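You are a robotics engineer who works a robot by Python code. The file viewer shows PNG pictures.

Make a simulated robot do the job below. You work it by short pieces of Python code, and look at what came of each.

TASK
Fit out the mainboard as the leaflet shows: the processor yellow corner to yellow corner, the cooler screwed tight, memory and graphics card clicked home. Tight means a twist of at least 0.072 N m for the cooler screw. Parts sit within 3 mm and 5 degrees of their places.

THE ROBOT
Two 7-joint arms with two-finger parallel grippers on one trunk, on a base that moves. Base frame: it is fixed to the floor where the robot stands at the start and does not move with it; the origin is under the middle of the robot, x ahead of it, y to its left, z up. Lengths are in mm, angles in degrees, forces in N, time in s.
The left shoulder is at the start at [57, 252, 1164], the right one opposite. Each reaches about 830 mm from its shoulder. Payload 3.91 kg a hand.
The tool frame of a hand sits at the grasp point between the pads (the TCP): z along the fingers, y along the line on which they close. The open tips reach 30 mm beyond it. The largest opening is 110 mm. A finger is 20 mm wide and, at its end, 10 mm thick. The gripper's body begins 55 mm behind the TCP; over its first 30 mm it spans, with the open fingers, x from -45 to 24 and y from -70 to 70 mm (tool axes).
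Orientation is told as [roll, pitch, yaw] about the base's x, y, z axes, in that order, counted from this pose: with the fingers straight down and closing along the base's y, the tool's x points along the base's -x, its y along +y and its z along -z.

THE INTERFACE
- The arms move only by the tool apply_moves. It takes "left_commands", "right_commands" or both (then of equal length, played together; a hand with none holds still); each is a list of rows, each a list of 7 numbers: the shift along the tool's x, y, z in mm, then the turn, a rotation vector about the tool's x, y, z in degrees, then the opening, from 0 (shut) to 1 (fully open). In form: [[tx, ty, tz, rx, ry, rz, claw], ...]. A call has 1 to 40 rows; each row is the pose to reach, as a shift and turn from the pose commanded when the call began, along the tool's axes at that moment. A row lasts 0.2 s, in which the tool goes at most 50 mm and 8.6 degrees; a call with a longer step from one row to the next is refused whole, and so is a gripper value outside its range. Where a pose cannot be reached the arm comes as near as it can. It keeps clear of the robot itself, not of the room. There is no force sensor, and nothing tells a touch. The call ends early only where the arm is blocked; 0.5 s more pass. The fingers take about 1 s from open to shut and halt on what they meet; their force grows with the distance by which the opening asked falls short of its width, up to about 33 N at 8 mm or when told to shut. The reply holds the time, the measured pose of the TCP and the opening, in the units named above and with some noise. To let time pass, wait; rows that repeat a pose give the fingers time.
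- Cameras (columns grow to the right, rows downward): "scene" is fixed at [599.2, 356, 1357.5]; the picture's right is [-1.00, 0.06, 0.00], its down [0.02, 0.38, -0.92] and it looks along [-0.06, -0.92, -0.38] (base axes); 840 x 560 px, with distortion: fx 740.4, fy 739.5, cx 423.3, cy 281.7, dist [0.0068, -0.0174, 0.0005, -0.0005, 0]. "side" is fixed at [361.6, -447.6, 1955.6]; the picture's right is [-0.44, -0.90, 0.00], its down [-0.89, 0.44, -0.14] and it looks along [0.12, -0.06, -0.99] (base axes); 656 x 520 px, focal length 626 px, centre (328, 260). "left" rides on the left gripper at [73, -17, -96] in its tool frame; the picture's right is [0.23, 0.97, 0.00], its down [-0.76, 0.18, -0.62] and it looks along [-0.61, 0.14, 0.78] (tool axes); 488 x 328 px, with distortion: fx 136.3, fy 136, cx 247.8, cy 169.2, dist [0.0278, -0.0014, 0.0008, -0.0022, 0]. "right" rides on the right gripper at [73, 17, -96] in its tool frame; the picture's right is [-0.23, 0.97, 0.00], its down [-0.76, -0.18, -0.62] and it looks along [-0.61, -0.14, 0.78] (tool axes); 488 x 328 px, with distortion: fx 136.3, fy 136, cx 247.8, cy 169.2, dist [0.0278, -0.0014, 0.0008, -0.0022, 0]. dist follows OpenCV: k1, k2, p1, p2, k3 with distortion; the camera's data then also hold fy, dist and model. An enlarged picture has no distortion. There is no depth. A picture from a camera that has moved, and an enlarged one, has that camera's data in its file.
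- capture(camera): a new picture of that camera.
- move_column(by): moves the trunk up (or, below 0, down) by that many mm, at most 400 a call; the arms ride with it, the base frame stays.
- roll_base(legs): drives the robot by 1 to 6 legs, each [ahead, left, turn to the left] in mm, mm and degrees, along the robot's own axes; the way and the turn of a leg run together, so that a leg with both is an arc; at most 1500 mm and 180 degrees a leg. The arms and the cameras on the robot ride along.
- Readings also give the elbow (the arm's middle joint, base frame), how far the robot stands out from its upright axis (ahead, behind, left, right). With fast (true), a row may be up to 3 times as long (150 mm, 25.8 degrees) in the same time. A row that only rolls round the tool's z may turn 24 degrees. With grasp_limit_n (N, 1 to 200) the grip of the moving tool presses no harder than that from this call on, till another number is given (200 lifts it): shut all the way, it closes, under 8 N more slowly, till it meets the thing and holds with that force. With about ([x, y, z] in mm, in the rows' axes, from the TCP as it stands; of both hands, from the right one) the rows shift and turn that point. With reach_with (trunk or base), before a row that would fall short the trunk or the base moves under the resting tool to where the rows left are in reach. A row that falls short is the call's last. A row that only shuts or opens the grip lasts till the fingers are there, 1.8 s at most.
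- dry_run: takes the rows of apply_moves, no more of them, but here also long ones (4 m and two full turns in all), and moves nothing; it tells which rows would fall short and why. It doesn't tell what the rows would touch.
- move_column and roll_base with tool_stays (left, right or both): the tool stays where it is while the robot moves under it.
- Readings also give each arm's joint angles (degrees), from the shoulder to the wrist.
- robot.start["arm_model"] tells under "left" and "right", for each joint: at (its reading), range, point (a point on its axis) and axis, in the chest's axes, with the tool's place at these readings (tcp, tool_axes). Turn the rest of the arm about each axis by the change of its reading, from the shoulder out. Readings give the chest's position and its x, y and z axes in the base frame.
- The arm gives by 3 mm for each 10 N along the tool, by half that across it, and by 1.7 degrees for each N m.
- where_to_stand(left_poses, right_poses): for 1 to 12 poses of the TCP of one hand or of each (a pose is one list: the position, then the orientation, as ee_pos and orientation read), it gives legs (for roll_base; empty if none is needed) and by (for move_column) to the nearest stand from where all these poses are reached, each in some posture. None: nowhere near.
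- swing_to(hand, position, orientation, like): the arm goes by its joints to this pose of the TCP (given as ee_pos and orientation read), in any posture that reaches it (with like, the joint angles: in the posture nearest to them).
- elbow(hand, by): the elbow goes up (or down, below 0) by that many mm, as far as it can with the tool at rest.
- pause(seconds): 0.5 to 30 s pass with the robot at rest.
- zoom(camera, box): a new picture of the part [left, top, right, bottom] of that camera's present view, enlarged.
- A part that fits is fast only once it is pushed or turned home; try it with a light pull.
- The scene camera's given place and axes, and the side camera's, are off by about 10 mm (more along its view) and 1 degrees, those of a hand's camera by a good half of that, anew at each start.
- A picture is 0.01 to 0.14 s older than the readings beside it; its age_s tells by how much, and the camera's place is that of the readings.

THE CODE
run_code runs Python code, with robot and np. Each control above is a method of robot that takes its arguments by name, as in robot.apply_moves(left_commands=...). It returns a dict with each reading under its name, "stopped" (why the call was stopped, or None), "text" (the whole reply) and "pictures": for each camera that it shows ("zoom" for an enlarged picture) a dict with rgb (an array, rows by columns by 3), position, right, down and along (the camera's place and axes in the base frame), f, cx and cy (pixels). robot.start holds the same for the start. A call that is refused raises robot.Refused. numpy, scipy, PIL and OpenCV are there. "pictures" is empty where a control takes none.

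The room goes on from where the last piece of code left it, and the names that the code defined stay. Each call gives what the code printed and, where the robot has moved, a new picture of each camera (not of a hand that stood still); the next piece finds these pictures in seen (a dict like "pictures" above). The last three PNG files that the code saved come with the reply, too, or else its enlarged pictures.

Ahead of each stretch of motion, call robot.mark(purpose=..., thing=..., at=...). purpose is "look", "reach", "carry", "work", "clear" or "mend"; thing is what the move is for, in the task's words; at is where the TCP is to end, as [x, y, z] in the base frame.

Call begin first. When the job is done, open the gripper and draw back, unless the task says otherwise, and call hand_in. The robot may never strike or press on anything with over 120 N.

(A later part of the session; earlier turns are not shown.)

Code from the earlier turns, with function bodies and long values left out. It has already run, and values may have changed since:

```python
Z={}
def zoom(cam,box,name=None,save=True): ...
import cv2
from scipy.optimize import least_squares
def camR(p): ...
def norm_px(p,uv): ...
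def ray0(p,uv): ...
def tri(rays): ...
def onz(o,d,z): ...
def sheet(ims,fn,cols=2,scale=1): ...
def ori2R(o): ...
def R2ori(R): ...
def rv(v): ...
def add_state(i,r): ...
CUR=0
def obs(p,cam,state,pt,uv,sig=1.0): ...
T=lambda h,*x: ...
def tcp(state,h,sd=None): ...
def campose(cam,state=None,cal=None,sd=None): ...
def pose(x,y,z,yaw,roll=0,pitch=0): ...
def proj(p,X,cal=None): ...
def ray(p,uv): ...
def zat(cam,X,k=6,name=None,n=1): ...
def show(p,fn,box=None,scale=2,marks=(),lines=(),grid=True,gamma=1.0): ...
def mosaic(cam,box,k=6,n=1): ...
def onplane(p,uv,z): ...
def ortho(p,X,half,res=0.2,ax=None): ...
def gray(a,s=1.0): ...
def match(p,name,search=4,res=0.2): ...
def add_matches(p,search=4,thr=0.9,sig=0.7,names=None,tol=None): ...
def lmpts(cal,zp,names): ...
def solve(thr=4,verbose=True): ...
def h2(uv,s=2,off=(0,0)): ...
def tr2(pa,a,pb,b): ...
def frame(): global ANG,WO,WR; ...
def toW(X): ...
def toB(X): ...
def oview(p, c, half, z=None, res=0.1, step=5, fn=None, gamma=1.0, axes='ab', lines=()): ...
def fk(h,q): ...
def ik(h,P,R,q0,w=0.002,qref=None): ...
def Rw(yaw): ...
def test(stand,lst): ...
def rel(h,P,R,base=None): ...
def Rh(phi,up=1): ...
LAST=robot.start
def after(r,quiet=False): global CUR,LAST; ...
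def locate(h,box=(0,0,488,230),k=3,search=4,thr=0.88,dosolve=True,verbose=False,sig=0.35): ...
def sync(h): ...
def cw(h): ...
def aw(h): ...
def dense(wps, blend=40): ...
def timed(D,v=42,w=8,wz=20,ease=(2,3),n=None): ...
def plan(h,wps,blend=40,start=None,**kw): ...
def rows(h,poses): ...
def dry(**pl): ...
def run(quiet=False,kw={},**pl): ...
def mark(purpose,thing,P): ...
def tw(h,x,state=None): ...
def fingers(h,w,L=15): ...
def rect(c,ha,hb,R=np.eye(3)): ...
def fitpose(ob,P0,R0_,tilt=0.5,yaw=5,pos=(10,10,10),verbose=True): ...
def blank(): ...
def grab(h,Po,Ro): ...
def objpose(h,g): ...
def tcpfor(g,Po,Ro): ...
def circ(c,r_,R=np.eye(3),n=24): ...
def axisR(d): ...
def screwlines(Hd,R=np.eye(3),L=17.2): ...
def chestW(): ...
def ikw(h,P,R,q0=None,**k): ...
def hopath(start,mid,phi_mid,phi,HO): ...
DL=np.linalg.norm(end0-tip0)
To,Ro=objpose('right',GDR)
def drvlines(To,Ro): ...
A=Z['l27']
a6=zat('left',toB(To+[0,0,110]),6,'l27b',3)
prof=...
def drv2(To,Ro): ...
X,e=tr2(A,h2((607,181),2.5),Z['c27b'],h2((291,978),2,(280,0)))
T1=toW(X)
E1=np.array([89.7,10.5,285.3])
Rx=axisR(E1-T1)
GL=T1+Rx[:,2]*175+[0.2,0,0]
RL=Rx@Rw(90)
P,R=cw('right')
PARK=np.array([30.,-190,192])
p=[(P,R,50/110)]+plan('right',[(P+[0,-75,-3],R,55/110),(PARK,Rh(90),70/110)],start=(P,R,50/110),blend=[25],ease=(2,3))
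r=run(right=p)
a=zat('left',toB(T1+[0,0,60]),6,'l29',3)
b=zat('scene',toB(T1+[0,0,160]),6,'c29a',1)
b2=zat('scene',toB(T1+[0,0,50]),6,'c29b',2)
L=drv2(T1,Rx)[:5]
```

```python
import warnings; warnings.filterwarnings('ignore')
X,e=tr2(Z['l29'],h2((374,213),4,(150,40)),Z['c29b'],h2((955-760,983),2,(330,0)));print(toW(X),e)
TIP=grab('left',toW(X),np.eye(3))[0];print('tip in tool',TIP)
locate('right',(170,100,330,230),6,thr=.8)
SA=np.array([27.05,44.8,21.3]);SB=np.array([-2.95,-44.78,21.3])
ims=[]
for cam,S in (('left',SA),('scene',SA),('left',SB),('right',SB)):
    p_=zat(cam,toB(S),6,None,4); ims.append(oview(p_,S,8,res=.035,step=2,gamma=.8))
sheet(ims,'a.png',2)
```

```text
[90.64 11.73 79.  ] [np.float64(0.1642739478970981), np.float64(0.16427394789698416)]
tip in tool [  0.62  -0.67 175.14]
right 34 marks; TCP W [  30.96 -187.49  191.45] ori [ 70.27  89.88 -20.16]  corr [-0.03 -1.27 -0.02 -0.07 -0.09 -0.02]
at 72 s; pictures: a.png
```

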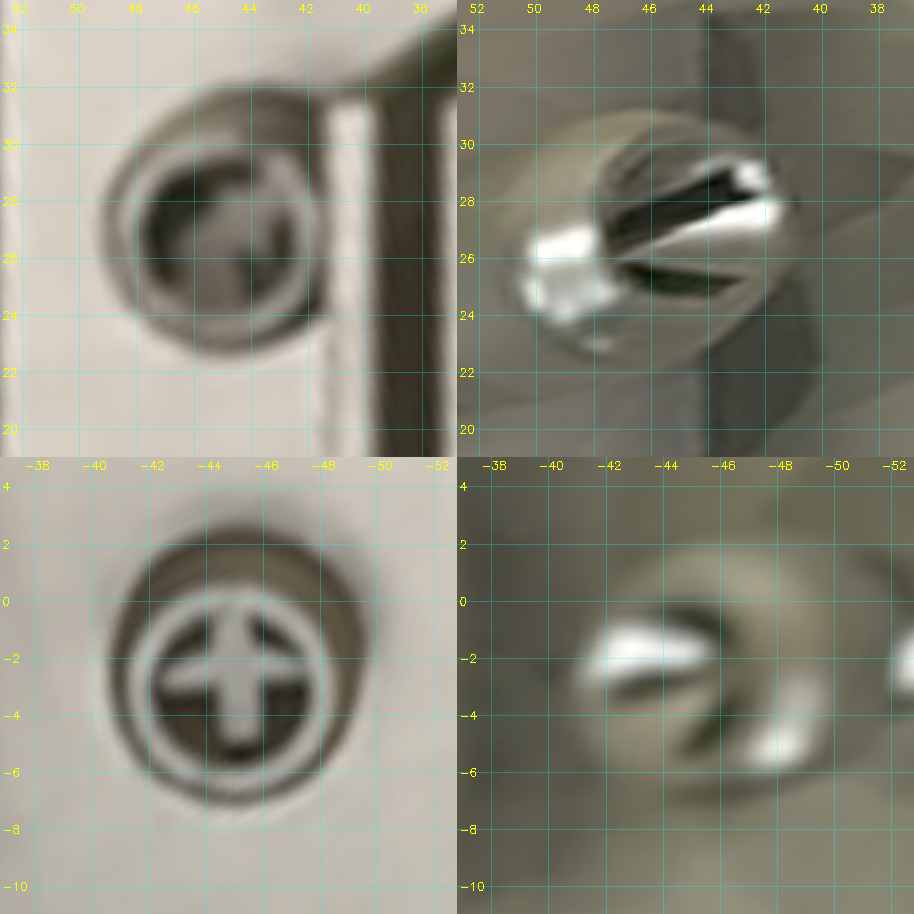

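```python
sync('left')
def DP(tip,yaw,g=0.0):
    R=Rw(yaw); return (np.array(tip,float)-R@TIP,R,g)
SA=np.array([26.95,44.95,21.3]);SB=np.array([-2.9,-44.85,21.3])
p=plan('left',[DP([28,49,72],175),DP(SA+[0,0,3.5],199)],blend=[14],v=22,wz=8,ease=(2,4));p+=[p[-1]]
print([np.round(x[0]+x[1]@TIP).tolist() for x in p[-9:]])
test_=p+[DP(SA,y) for y in np.linspace(199,-66,13)[1:]]
dry(left=test_)
mark('carry','screwdriver',p[-1][0])
r=run(left=p)
def tipnow():
    P,R=aw('left'); return P+R@TIP
def bitlines(T,z=np.array([0,0,1.])): return [circ(T,.6),circ(T+z*4,3),circ(T+z*16,3)]
locate('left',(130,0,380,170),4,thr=.85); print('tip',tipnow())
a=zat('left',toB(SA+[0,0,3]),6,'l30',3); b=zat('scene',toB(SA+[0,0,3]),6,'c30',3)
L=bitlines(tipnow())+[circ(SA,3.6)]
sheet([show(a,None,box=(204,110,284,210),scale=9,gamma=.7,lines=L),show(b,None,box=(380,220,460,320),scale=9,gamma=.7,lines=L)],'a.png')
```

```text
[[39.0, 42.0, 73.0], [33.0, 46.0, 73.0], [28.0, 48.0, 69.0], [28.0, 48.0, 55.0], [27.0, 47.0, 43.0], [27.0, 46.0, 34.0], [27.0, 45.0, 28.0], [27.0, 45.0, 25.0], [27.0, 45.0, 25.0]]
dry: every row is in reach
left 18 rows; W [ 27.22  42.61 200.57] ori [  -0.2    0.  -161.3] minus cmd [ 0.64 -1.51  0.63] [ 0.19  0.06 -0.3 ] w 32.6 q [152.0, 4.0, -103.0, 97.0, -56.0, 78.0, 91.0] t 76.1
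left 25 marks; TCP W [ 26.58  42.7  200.7 ] ori [  -0.31    0.13 -161.28]  corr [-0.53  0.27  0.11  0.11 -0.12  0.02]
tip [27.01 44.55 25.56]
at 76 s; pictures: scene, right, left, side, a.png
```

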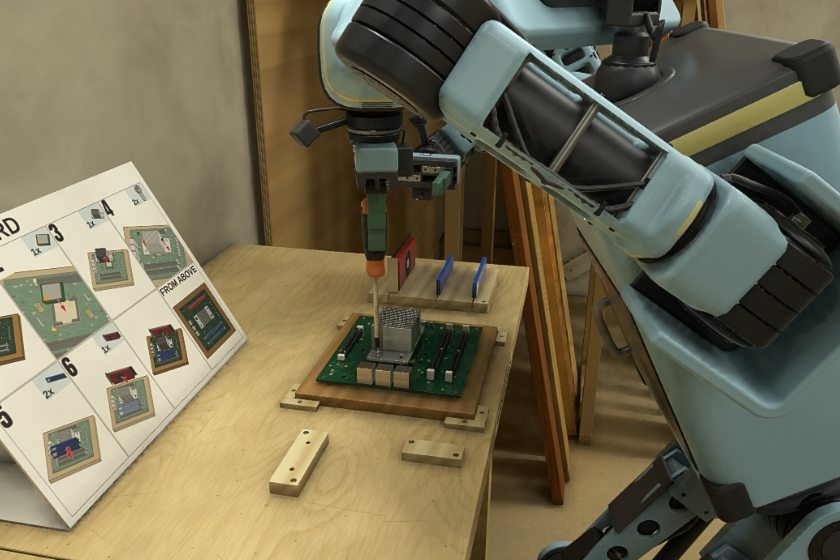

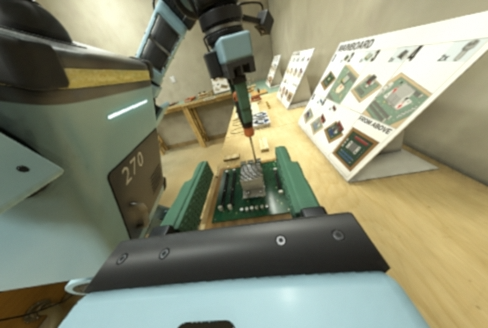

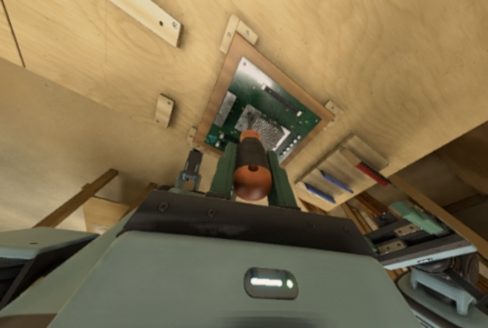

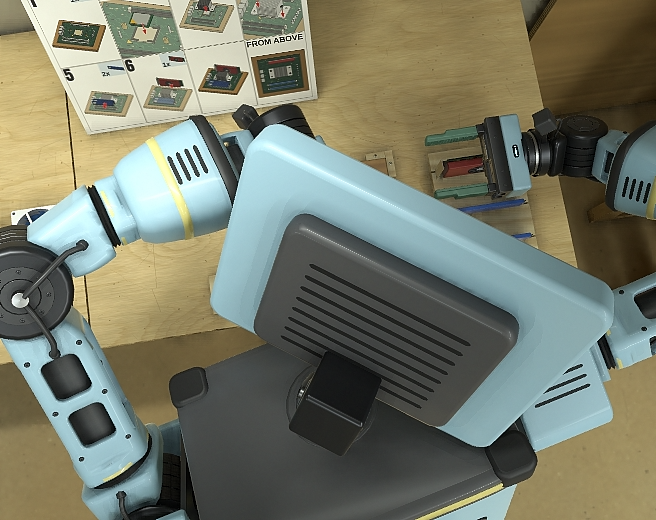

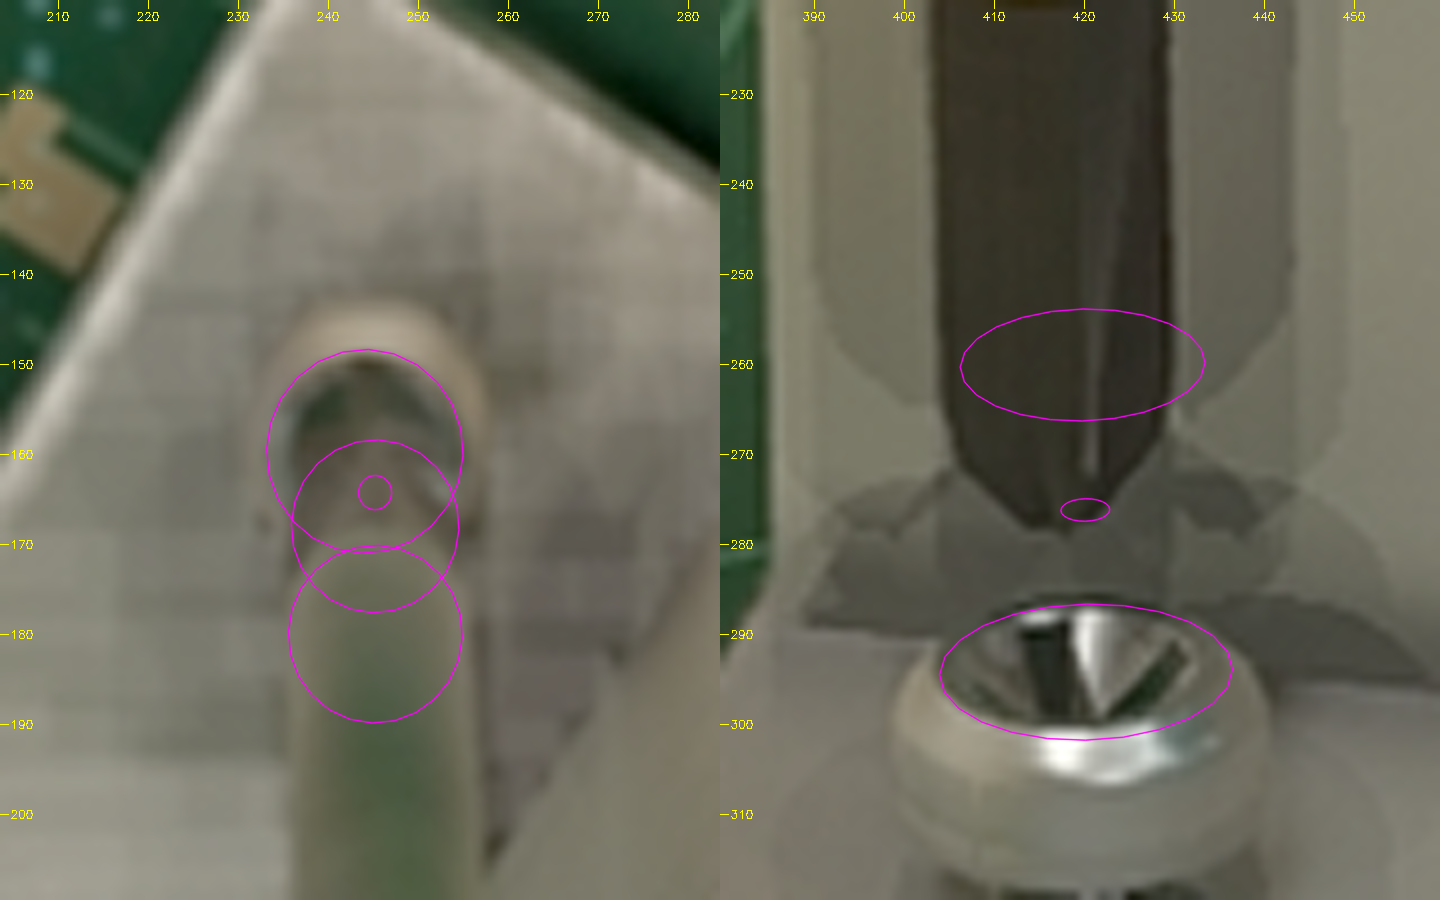

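```python
TOB=[]  # (picture,uv,state)
TOB+=[(Z['l29'],h2((374,213),4,(150,40))),(Z['c29b'],h2((955-760,983),2,(330,0))),(Z['c30'],np.array([416.3,277.7]))]
def fittip(obs_):
    s=least_squares(lambda t:np.concatenate([proj(p_,tw('left',t,p_['state']))-uv for p_,uv in obs_]),TIP); print(s.x,s.fun); return s.x
TIP=fittip(TOB); print(tipnow(), R2ori(aw('left')[1]))
rr=zat('right',toB(SA+[0,0,60]),5,'r30',2)
show(rr,'a.png',scale=2.5,gamma=.7,lines=[toB([tipnow(),aw('left')[0]])]);
```

```text
[  1.14  -0.87 175.25] [-0.7  -2.09  0.67  0.03  1.49 -0.57]
[27.44 44.91 25.46] [  -0.31    0.13 -161.28]
at 76 s; pictures: a.png
```

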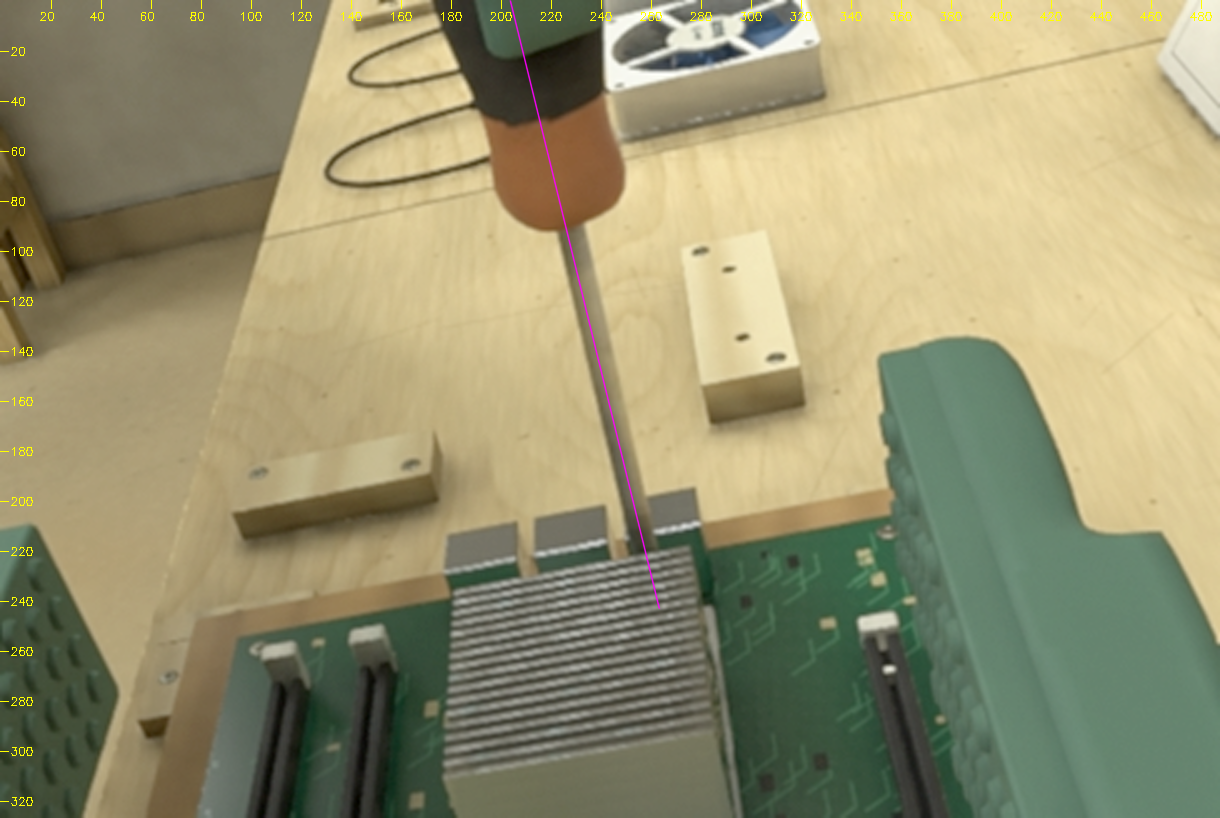

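```python
TIP=np.array([1.25,-0.8,175.25])
def ctip():
    P,R=cw('left'); return P+R@TIP
VT=ctip()+np.array([-0.7,0.05,-4.2])   # commanded tip place that stands for the top of the head
mark('work','cooler screw',DP(SA+[0,0,-3],199)[0])
p=[DP(VT+[0,0,z],199) for z in (2.5,0.5,-1.5,-3.2,-4.2,-4.2)]
r=run(left=p)
locate('left',(130,0,380,170),4,thr=.85); print('tip',tipnow())
def lookA(name,n=3):
    b=zat('scene',toB(SA+[0,0,0]),6,name,n)
    return show(b,None,box=(385,240,455,325),scale=9,gamma=.6,marks=[toB(SA+[0,0,z]) for z in (0,-1,-2,-3)])
sheet([lookA('c31')],'a.png',1)
```

```text
left 6 rows; W [ 25.24  42.41 193.79] ori [  -0.3    0.1 -161.3] minus cmd [-0.6  -1.75  2.23] [ 0.32  0.   -0.3 ] w 32.6 q [151.0, 4.0, -104.0, 98.0, -56.0, 77.0, 92.0] t 77.4
left 26 marks; TCP W [ 25.81  42.59 193.8 ] ori [  -0.32    0.22 -161.3 ]  corr [ 0.56 -0.01  0.02  0.02 -0.12  0.  ]
tip [27.07 44.89 18.56]
at 77 s; pictures: scene, left, side, a.png
```

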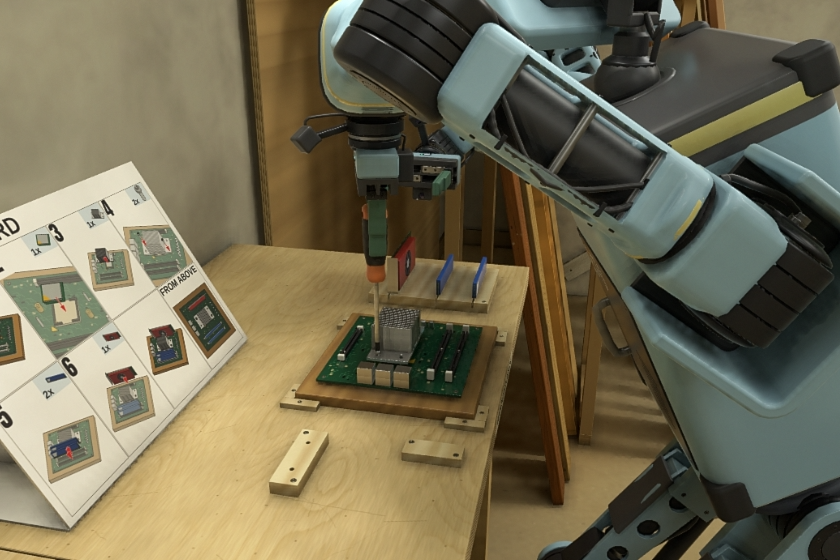

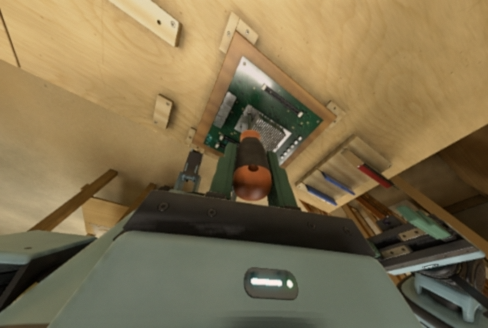

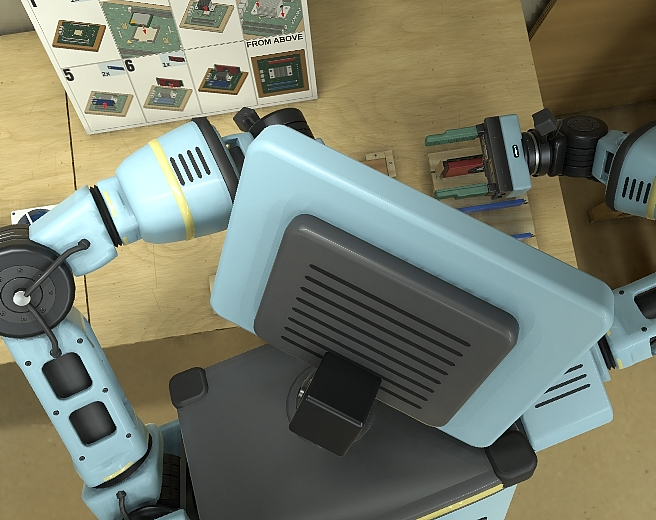

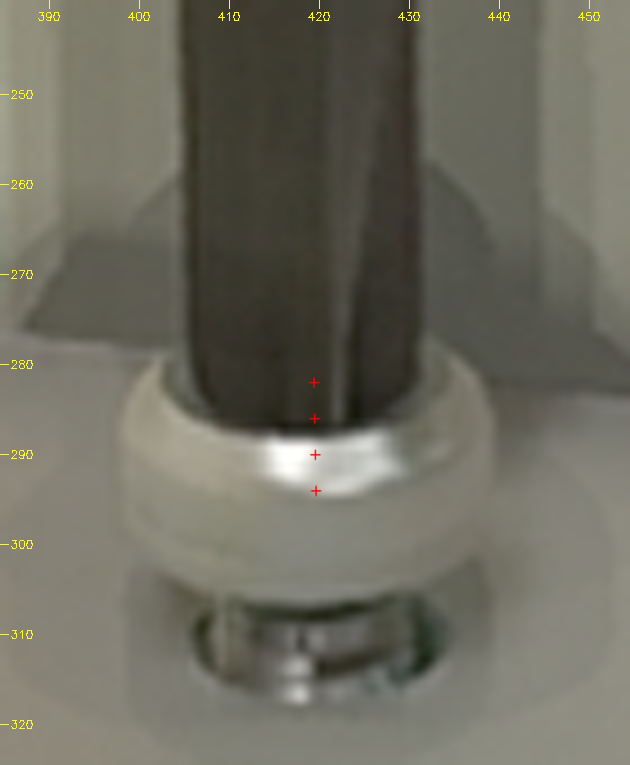

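```python
def angles(y0,y1,step=21):
    N=1
    while True:
        k=np.arange(N); sp=np.minimum(1,np.minimum((k+1)/2,(N-k)/2))
        if sp.sum()*step>=abs(y1-y0): break
        N+=1
    return y0+(y1-y0)*np.cumsum(sp)/sp.sum()
def turn(VTz0,VTz1,y0,y1,step=21):
    ys=angles(y0,y1,step); return [DP([VT[0],VT[1],VTz0+(VTz1-VTz0)*(y-y0)/(y1-y0)],y) for y in ys]
z0=ctip()[2]
p=turn(z0-.3,z0-1.2,199,-55)
r=run(left=p)
locate('left',(130,0,380,170),4,thr=.85); print('tip',tipnow(),'cmd',ctip())
sheet([lookA('c32')],'a.png',1)
```

```text
left 14 rows; W [ 27.54  43.57 193.88] ori [  0.4   0.1 -55.3] minus cmd [-0.59 -1.18  3.53] [ 0.31 -0.27 -0.3 ] w 32.6 q [126.0, 4.0, -79.0, 98.0, -79.0, 101.0, -152.0] t 80.7
left 22 marks; TCP W [ 27.83  42.58 193.14] ori [  0.38   0.04 -55.27]  corr [ 0.   -0.97 -0.76 -0.06 -0.    0.03]
tip [27.36 43.93 17.89] cmd [26.76 45.26 15.12]
at 81 s; pictures: scene, right, left, side, a.png
```

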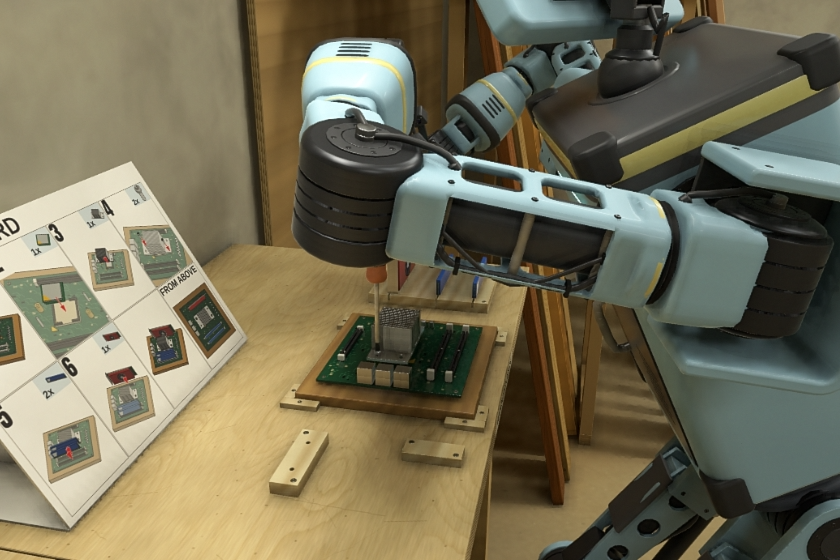

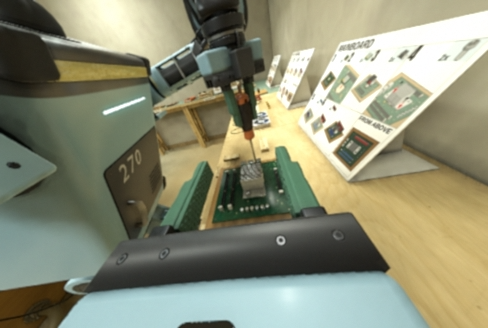

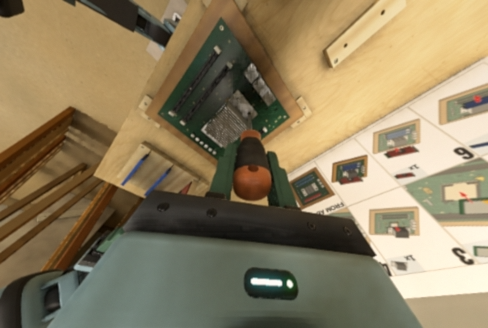

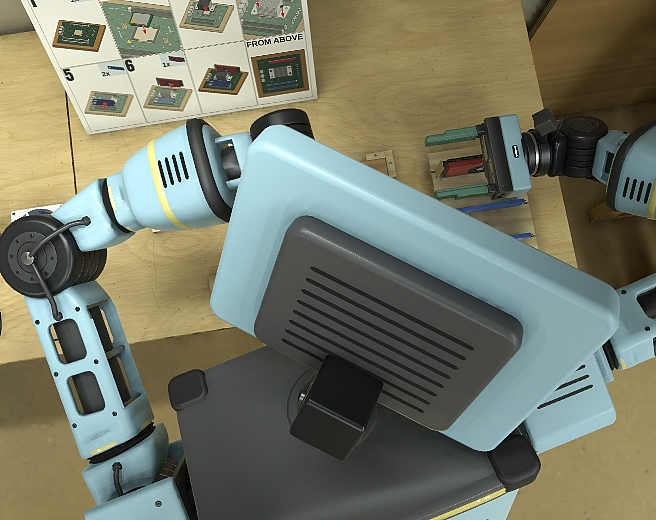

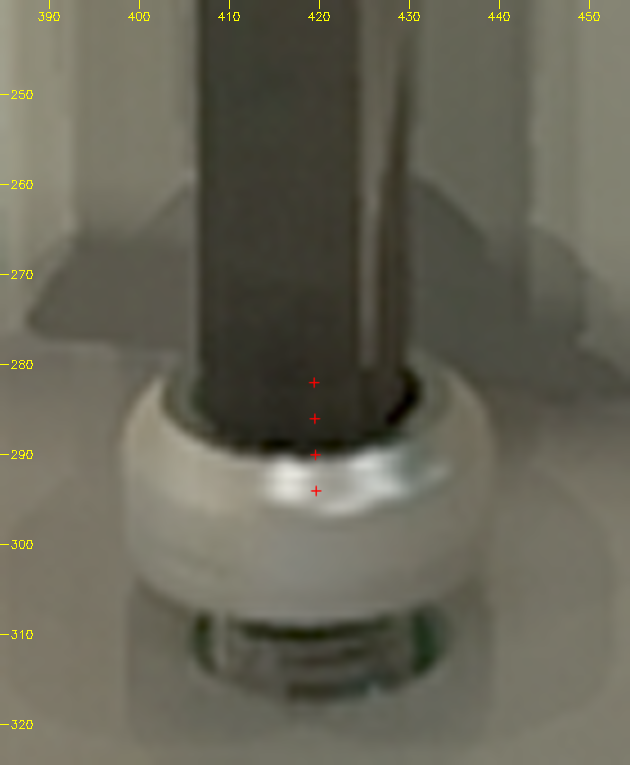

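```python
def collar():
    p_=robot.zoom(camera='left',box=[210.,105,291.3,159.7])['pictures']['zoom']; return p_
def ratchet(y0,y1,zpush,lift=7.0,zpush2=None):
    # lift out, wind back from y0 to y1, set in again
    z0=ctip()[2]; zt=z0+lift; zp=zpush
    p=[DP([VT[0],VT[1],z0+lift*.55],y0),DP([VT[0],VT[1],zt],y0)]
    p+=turn(zt,zt,y0,y1,23.5)
    p+=[DP([VT[0],VT[1],zt+(zp-zt)*f],y1) for f in(.35,.75,1)]
    return p
z0=ctip()[2]
p=ratchet(-55,215,z0+0.2)
r=run(left=p)
locate('left',(130,0,380,170),4,thr=.85); print('tip',tipnow(),'cmd',ctip())
A=Z['l29']; a=dict(robot.zoom(camera='left',box=[210.,105,291.3,159.7])['pictures']['zoom']);a.update(cam='left',state=CUR)
def same(p_,ref):
    s=ref['f']/p_['f']; M=np.array([[s,0,ref['cx']-s*p_['cx']],[0,s,ref['cy']-s*p_['cy']]]); q=dict(ref);q['rgb']=cv2.warpAffine(p_['rgb'],M,ref['rgb'].shape[1::-1],flags=cv2.INTER_CUBIC);return q
sheet([lookA('c33'),show(A,None,box=(190,70,310,260),scale=4),show(same(a,A),None,box=(190,70,310,260),scale=4)],'a.png',3)
```

```text
left 18 rows; W [ 27.31  42.59 193.4 ] ori [  -0.4    0.  -145. ] minus cmd [ 1.12 -1.36  2.83] [0.33 0.23 0.  ] w 32.6 q [151.0, 4.0, -105.0, 98.0, -56.0, 76.0, 108.0] t 84.7
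left 33 marks; TCP W [ 26.44  42.32 193.38] ori [  -0.43    0.01 -144.92]  corr [-0.86  0.01 -0.04  0.03  0.    0.07]
tip [26.25 44.78 18.14] cmd [26.71 45.29 15.34]
at 85 s; pictures: scene, left, side, a.png
```

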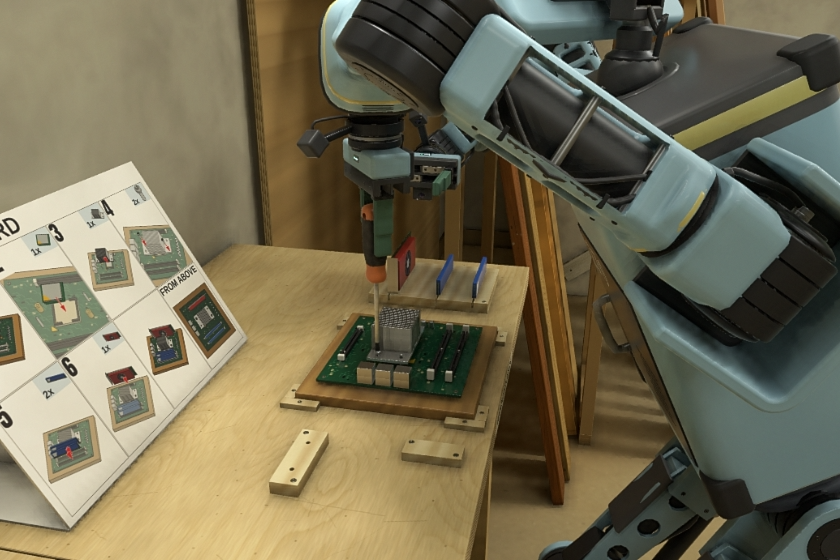

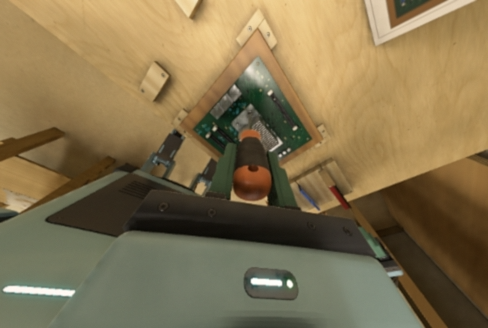

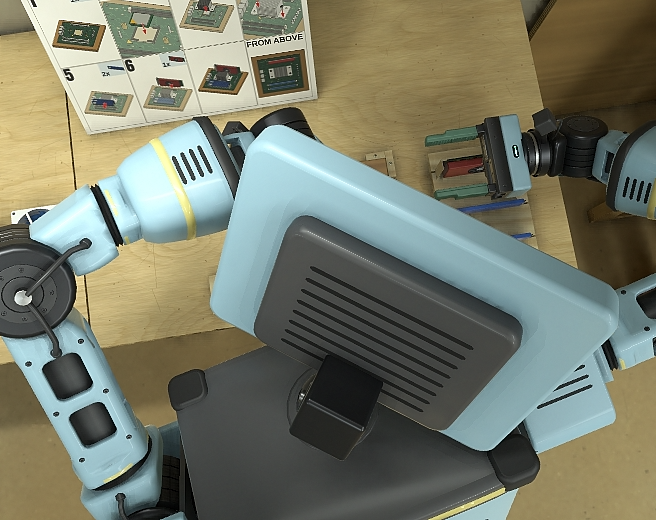

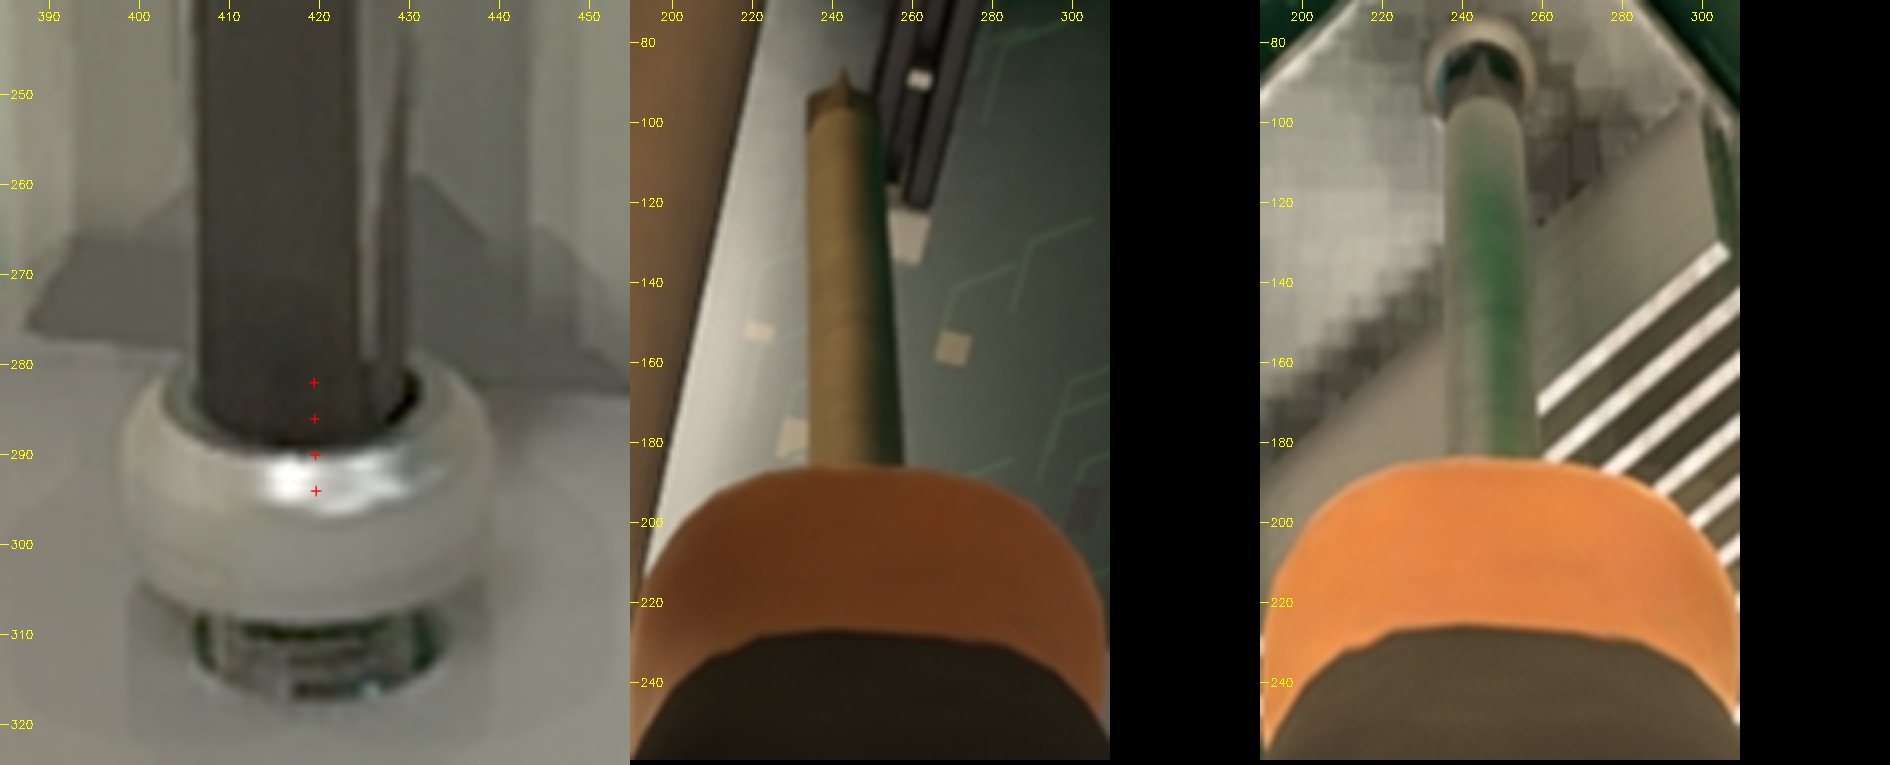

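```python
def tipfrom(state,Xw):
    P,R=tcp(state,'left'); return R.T@(toB(Xw)-P)
t1=tipfrom(CUR,[27.1,44.85,18.1]);t2=tipfrom(CUR-1,[27.1,44.85,17.9]);print(t1,t2)
TIP=np.r_[(t1[:2]+t2[:2])/2,175.25]; VT=ctip(); print(VT)
def headtop(name,S=None):
    # height of the near screw's head from its lower front edge in the scene picture
    b=Z[name]; uv=proj(b,toB(SA)); g=b['rgb'][:,int(uv[0])-4:int(uv[0])+4].astype(float).mean((1,2)); y0=int(uv[1])+20
    d=np.diff(g[y0:y0+17]); k=np.argmin(d); return y0+k+.5+(0.5*(d[k-1]-d[k+1])/(d[k-1]-2*d[k]+d[k+1]) if 0<k<len(d)-1 else 0)-uv[1]
print([headtop(n_) for n_ in('c31','c32','c33')])
for i in range(2):
    z0=ctip()[2]
    p=turn(z0,z0-.6,215,-55); r=run(left=p,quiet=True)
    im=lookA('c34_%d'%i); print('edge',headtop('c34_%d'%i),r['left_orientation'],r['left_gripper_width'])
    r=run(left=ratchet(-55,215,z0-.6))
    locate('left',(130,0,380,170),4,thr=.85); print('tip',tipnow(),'cmd',ctip())
    if tipnow()[2]-ctip()[2]>3.6: break
sheet([im,lookA('c35')],'a.png',2)
```

```text
[  1.98  -0.37 175.29] [  2.11  -0.52 175.27]
[27.57 45.46 15.34]
[np.float64(24.52936050412052), np.float64(26.74686268199332), np.float64(26.65736011668315)]
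edge 29.006117462525538 [0.2, 0.2, -72.4] 32.6
left 18 rows; W [ 24.92  42.67 193.92] ori [  -0.1    0.  -145. ] minus cmd [-1.22 -1.25  3.93] [0.08 0.06 0.  ] w 32.6 q [148.0, 4.0, -104.0, 98.0, -58.0, 76.0, 109.0] t 91.6
left 33 marks; TCP W [ 25.73  43.05 192.81] ori [  -0.12    0.01 -144.99]  corr [ 0.84  0.1  -1.1   0.02 -0.    0.01]
tip [26.96 44.9  17.56] cmd [27.61 45.49 14.72]
edge 31.412931291393022 [0.3, 0.1, -72.6] 32.6
left 18 rows; W [ 25.6   43.32 191.5 ] ori [  -0.1    0.1 -144.7] minus cmd [-0.54 -0.6   2.13] [ 0.14 -0.02  0.3 ] w 32.6 q [154.0, 3.0, -106.0, 98.0, -54.0, 74.0, 107.0] t 98.6
left 34 marks; TCP W [ 25.56  42.94 192.15] ori [  -0.12    0.06 -144.87]  corr [-0.15 -0.33  0.64  0.01  0.04 -0.17]
tip [26.93 44.89 16.91] cmd [27.57 45.44 14.14]
at 99 s; pictures: scene, side, a.png
```

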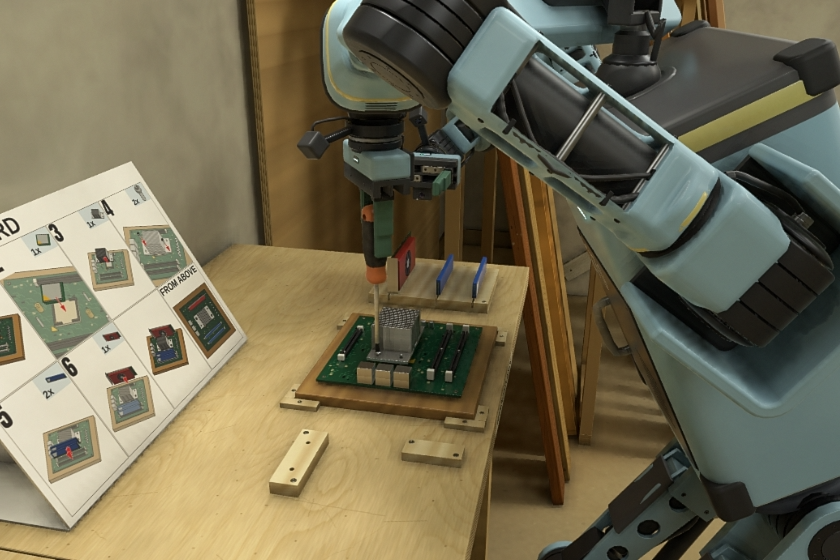

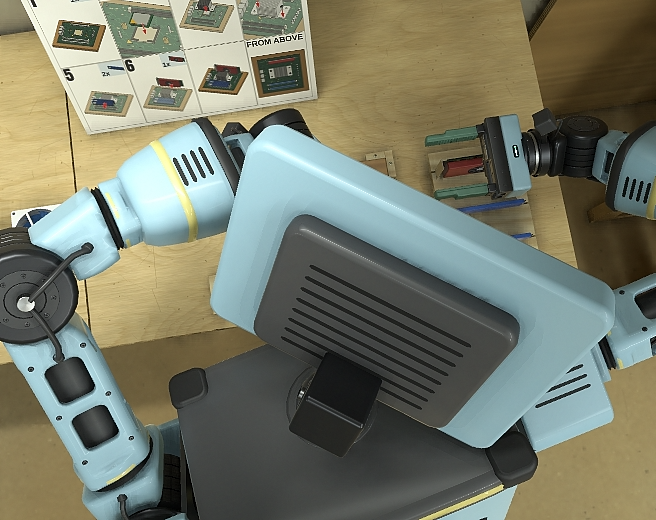

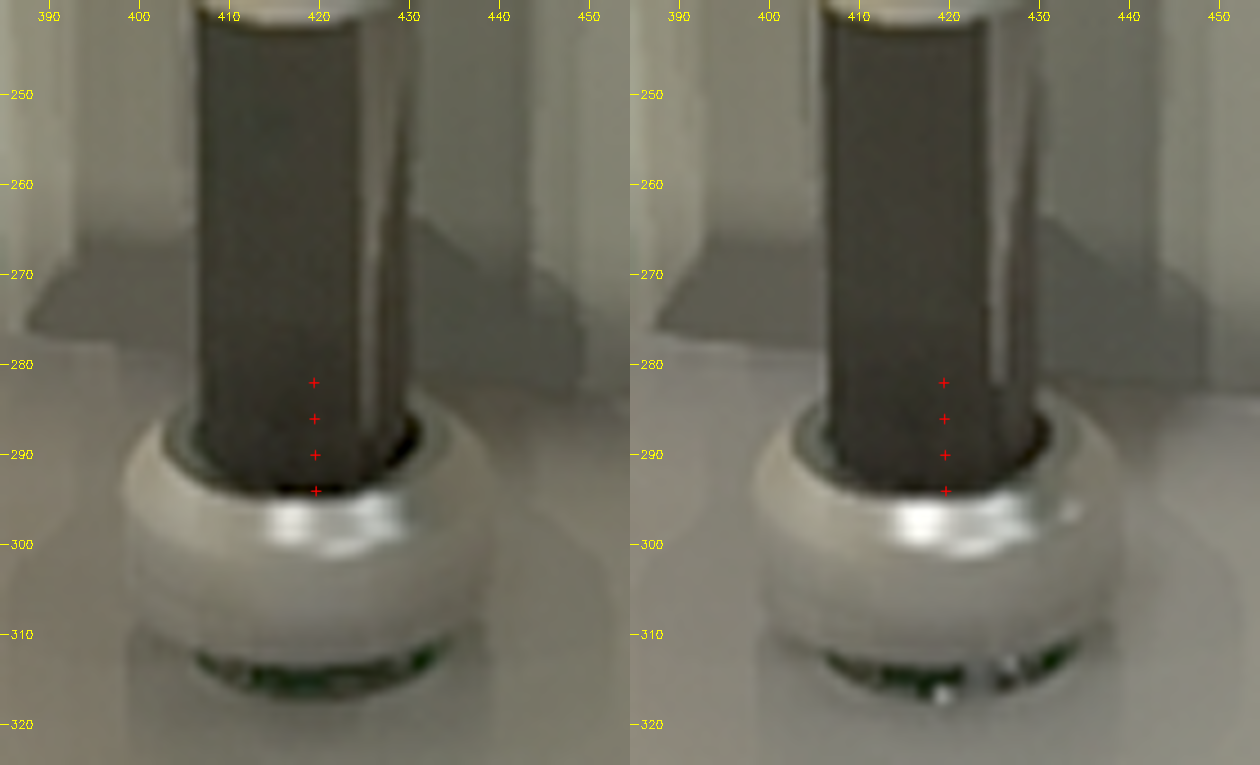

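```python
def stroke(name,y0=215,y1=-55,look=lookA):
    z0=ctip()[2]; dz=0.8*(y0-y1)/360
    r=run(left=turn(z0,z0-dz,y0,y1),quiet=True)
    im=look(name); print('ori',R2ori(aw('left')[1]),'w',r['left_gripper_width']); return im
im=stroke('c36'); print('edge',headtop('c36'))
r=run(left=ratchet(-55,215,ctip()[2]))
locate('left',(130,0,380,170),4,thr=.85); print('tip',tipnow(),'cmd',ctip())
v=toW(campose('scene')[0])-SA; v[2]=0; v/=np.linalg.norm(v)
print('seated edge would be',proj(Z['c36'],toB(np.array([27.1,44.85,14.4])+4.3*v))-proj(Z['c36'],toB(SA)),'hole edge',proj(Z['c36'],toB(np.array([26.8,45.15,14.4])+3.2*v))-proj(Z['c36'],toB(SA)))
sheet([im,lookA('c37')],'a.png',2)
```

```text
ori [  0.4   0.  -55.2] w 32.6
edge 33.51037410682363
left 18 rows; W [ 25.12  42.84 190.82] ori [  -0.2    0.  -144.8] minus cmd [-1.02 -1.08  2.03] [0.16 0.12 0.2 ] w 32.6 q [154.0, 4.0, -106.0, 98.0, -54.0, 75.0, 107.0] t 105.6
left 34 marks; TCP W [ 25.34  42.6  191.48] ori [  -0.16    0.05 -144.85]  corr [ 0.12 -0.28  0.65 -0.02 -0.06 -0.05]
tip [26.59 44.63 16.23] cmd [27.58 45.45 13.55]
seated edge would be [ 0.15 36.52] hole edge [ 1.06 34.93]
at 106 s; pictures: scene, side, a.png
```

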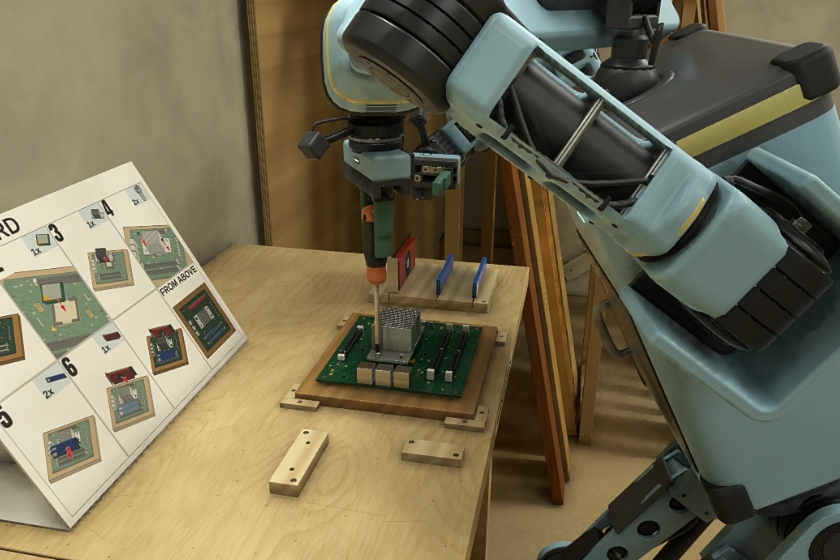

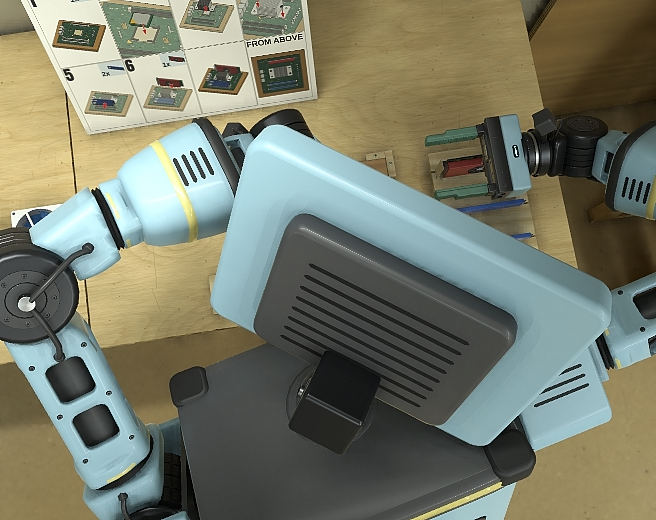

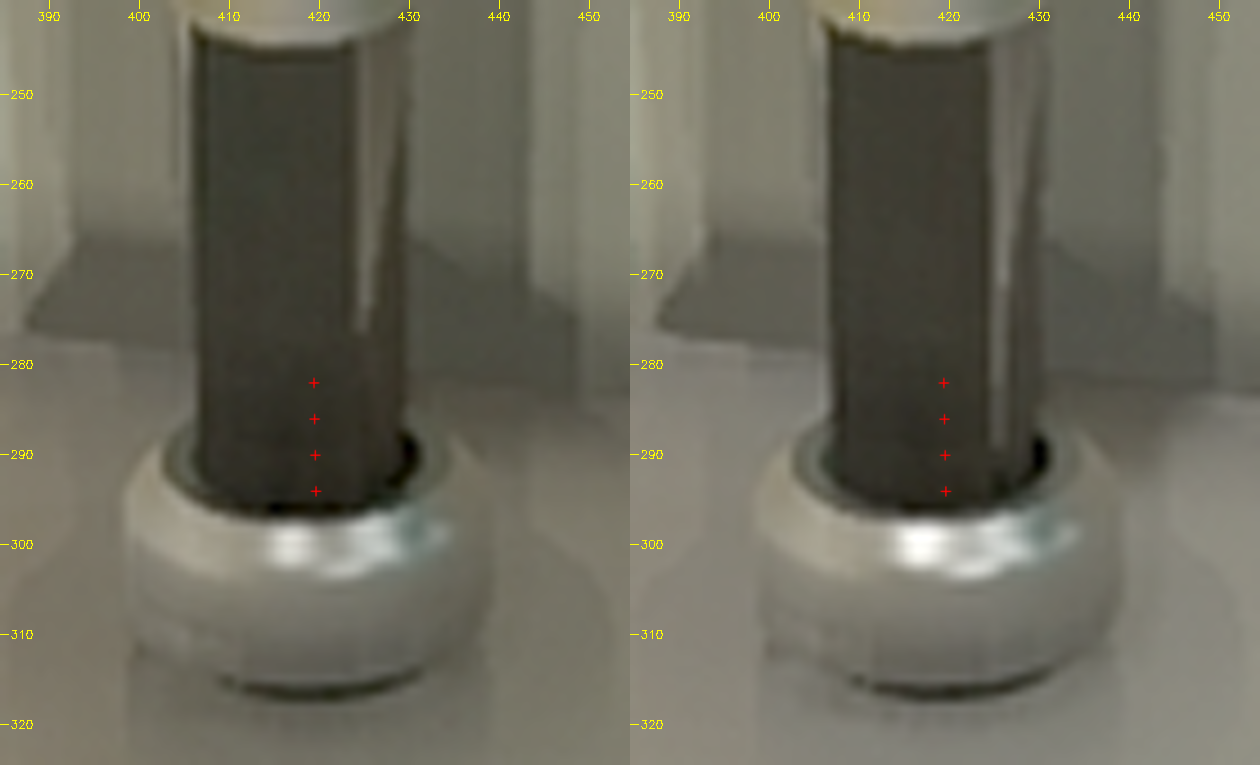

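```python
def shift(A,B,box,s=6):
    l,t,r_,b=box; a=gray(A[t:b,l:r_],.8); bb=gray(B[t-s:b+s,l-s:r_+s],.8)
    c=cv2.matchTemplate(bb,a,cv2.TM_CCOEFF_NORMED); j,i=np.unravel_index(c.argmax(),c.shape)
    sub=lambda a,b,d:0.5*(a-d)/(a-2*b+d)
    if min(i,j)==0 or max(i,j)==2*s: return np.array([i-s,j-s]),c.max()
    return np.array([i+sub(*c[j,i-1:i+2])-s,j+sub(*c[j-1:j+2,i])-s]),c.max()
def handle():
    p_=dict(robot.zoom(camera='left',box=[212.,140,293.3,194.7])['pictures']['zoom']);p_.update(cam='left',state=CUR);return p_
HREF=handle()
def holepos(p_):
    g=p_['rgb'].astype(float); R_=g[...,0]; box=(215,140,315,200); sub=R_[box[1]:box[3],box[0]:box[2]]
    return shift(HREF['rgb'],p_['rgb'],(170,130,340,215),12)
def rimy(name):
    b=Z[name]; g=b['rgb'][:,412:426].astype(float).mean((1,2)); d=np.diff(g[284:306]); k=np.argmax(d)
    return 284+k+.5+0.5*(d[k-1]-d[k+1])/(d[k-1]-2*d[k]+d[k+1])
def status(name,y):
    locate('left',(130,0,380,170),4,thr=.85); P,R=aw('left')
    im=lookA(name); h_=handle()
    print('yaw cmd',y,'lag %.2f'%((R2ori(R)[2]-y+180)%360-180),'tip',tipnow(),'rim %.2f'%rimy(name),'handle',holepos(h_),'w',LAST['left_gripper_width'])
    return im,h_
print([round(rimy(n_),2) for n_ in('c31','c32','c34_0','c34_1','c36','c37')])
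z0=ctip()[2]; r=run(left=turn(z0,z0-.45,215,15),quiet=True)
im,h_=status('c38',15)
sheet([im,show(HREF,None,scale=1.5),show(h_,None,scale=1.5)],'a.png',3)
```

```text
[np.float64(288.34), np.float64(290.51), np.float64(292.78), np.float64(295.25), np.float64(297.55), np.float64(297.5)]
left 30 marks; TCP W [ 29.24  45.48 190.98] ori [ 0.17 -0.14 15.01]  corr [ 0.2   0.58  0.35 -0.03 -0.04  0.11]
yaw cmd 15 lag 0.01 tip [27.67 45.13 15.72] rim 299.57 handle (array([0.18, 0.13]), np.float32(0.93656886)) w 32.6
at 108 s; pictures: scene, right, left, side
```

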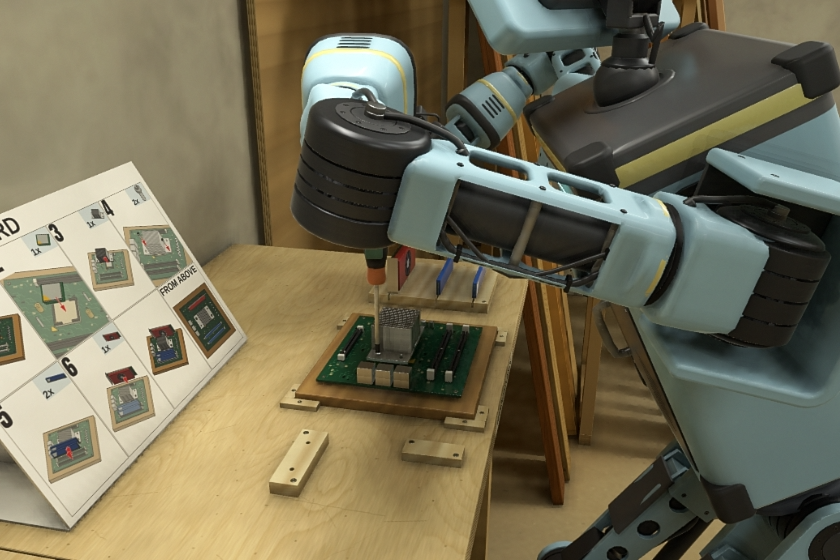

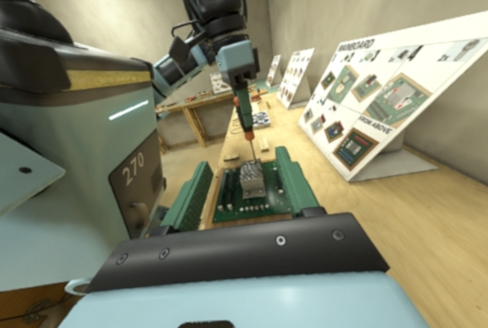

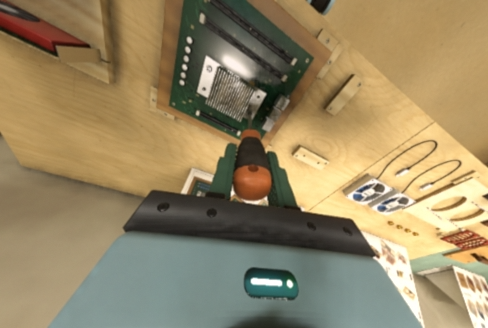

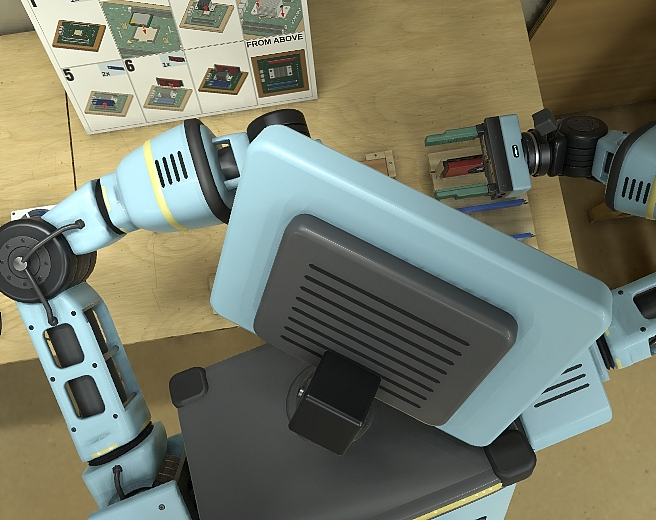

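```python
def step(y0,y1,name):
    z0=ctip()[2]; r=run(left=turn(z0,z0-0.8*(y0-y1)/360,y0,y1,12),quiet=True)
    if r['stopped']: print(r['text'])
    return status(name,y1)
im1,h_=step(15,-20,'c39')
hp=holepos(h_)[0]; lag=(R2ori(aw('left')[1])[2]+20)
ims=[im,im1]
if abs(hp[0])<0.8 and lag<0.35 and rimy('c39')>rimy('c38')+.1:
    im2,h_=step(-20,-55,'c40'); ims.append(im2)
sheet([i[300:] for i in ims],'a.png',3)
```

```text
left 27 marks; TCP W [ 28.81  43.7  190.82] ori [  0.34  -0.19 -20.05]  corr [ 0.15 -0.96  0.08  0.12 -0.08 -0.05]
yaw cmd -20 lag -0.05 tip [27.64 44.76 15.57] rim 299.82 handle (array([0.26, 0.06]), np.float32(0.96174955)) w 32.6
left 21 marks; TCP W [ 28.02  42.36 190.72] ori [  0.35   0.01 -55.21]  corr [ 0.19 -0.18  0.18  0.02 -0.04  0.09]
yaw cmd -55 lag -0.21 tip [27.34 44.42 15.47] rim 300.23 handle (array([ 0.25, -0.14]), np.float32(0.9555514)) w 32.6
at 111 s; pictures: scene, right, left, side, a.png
```

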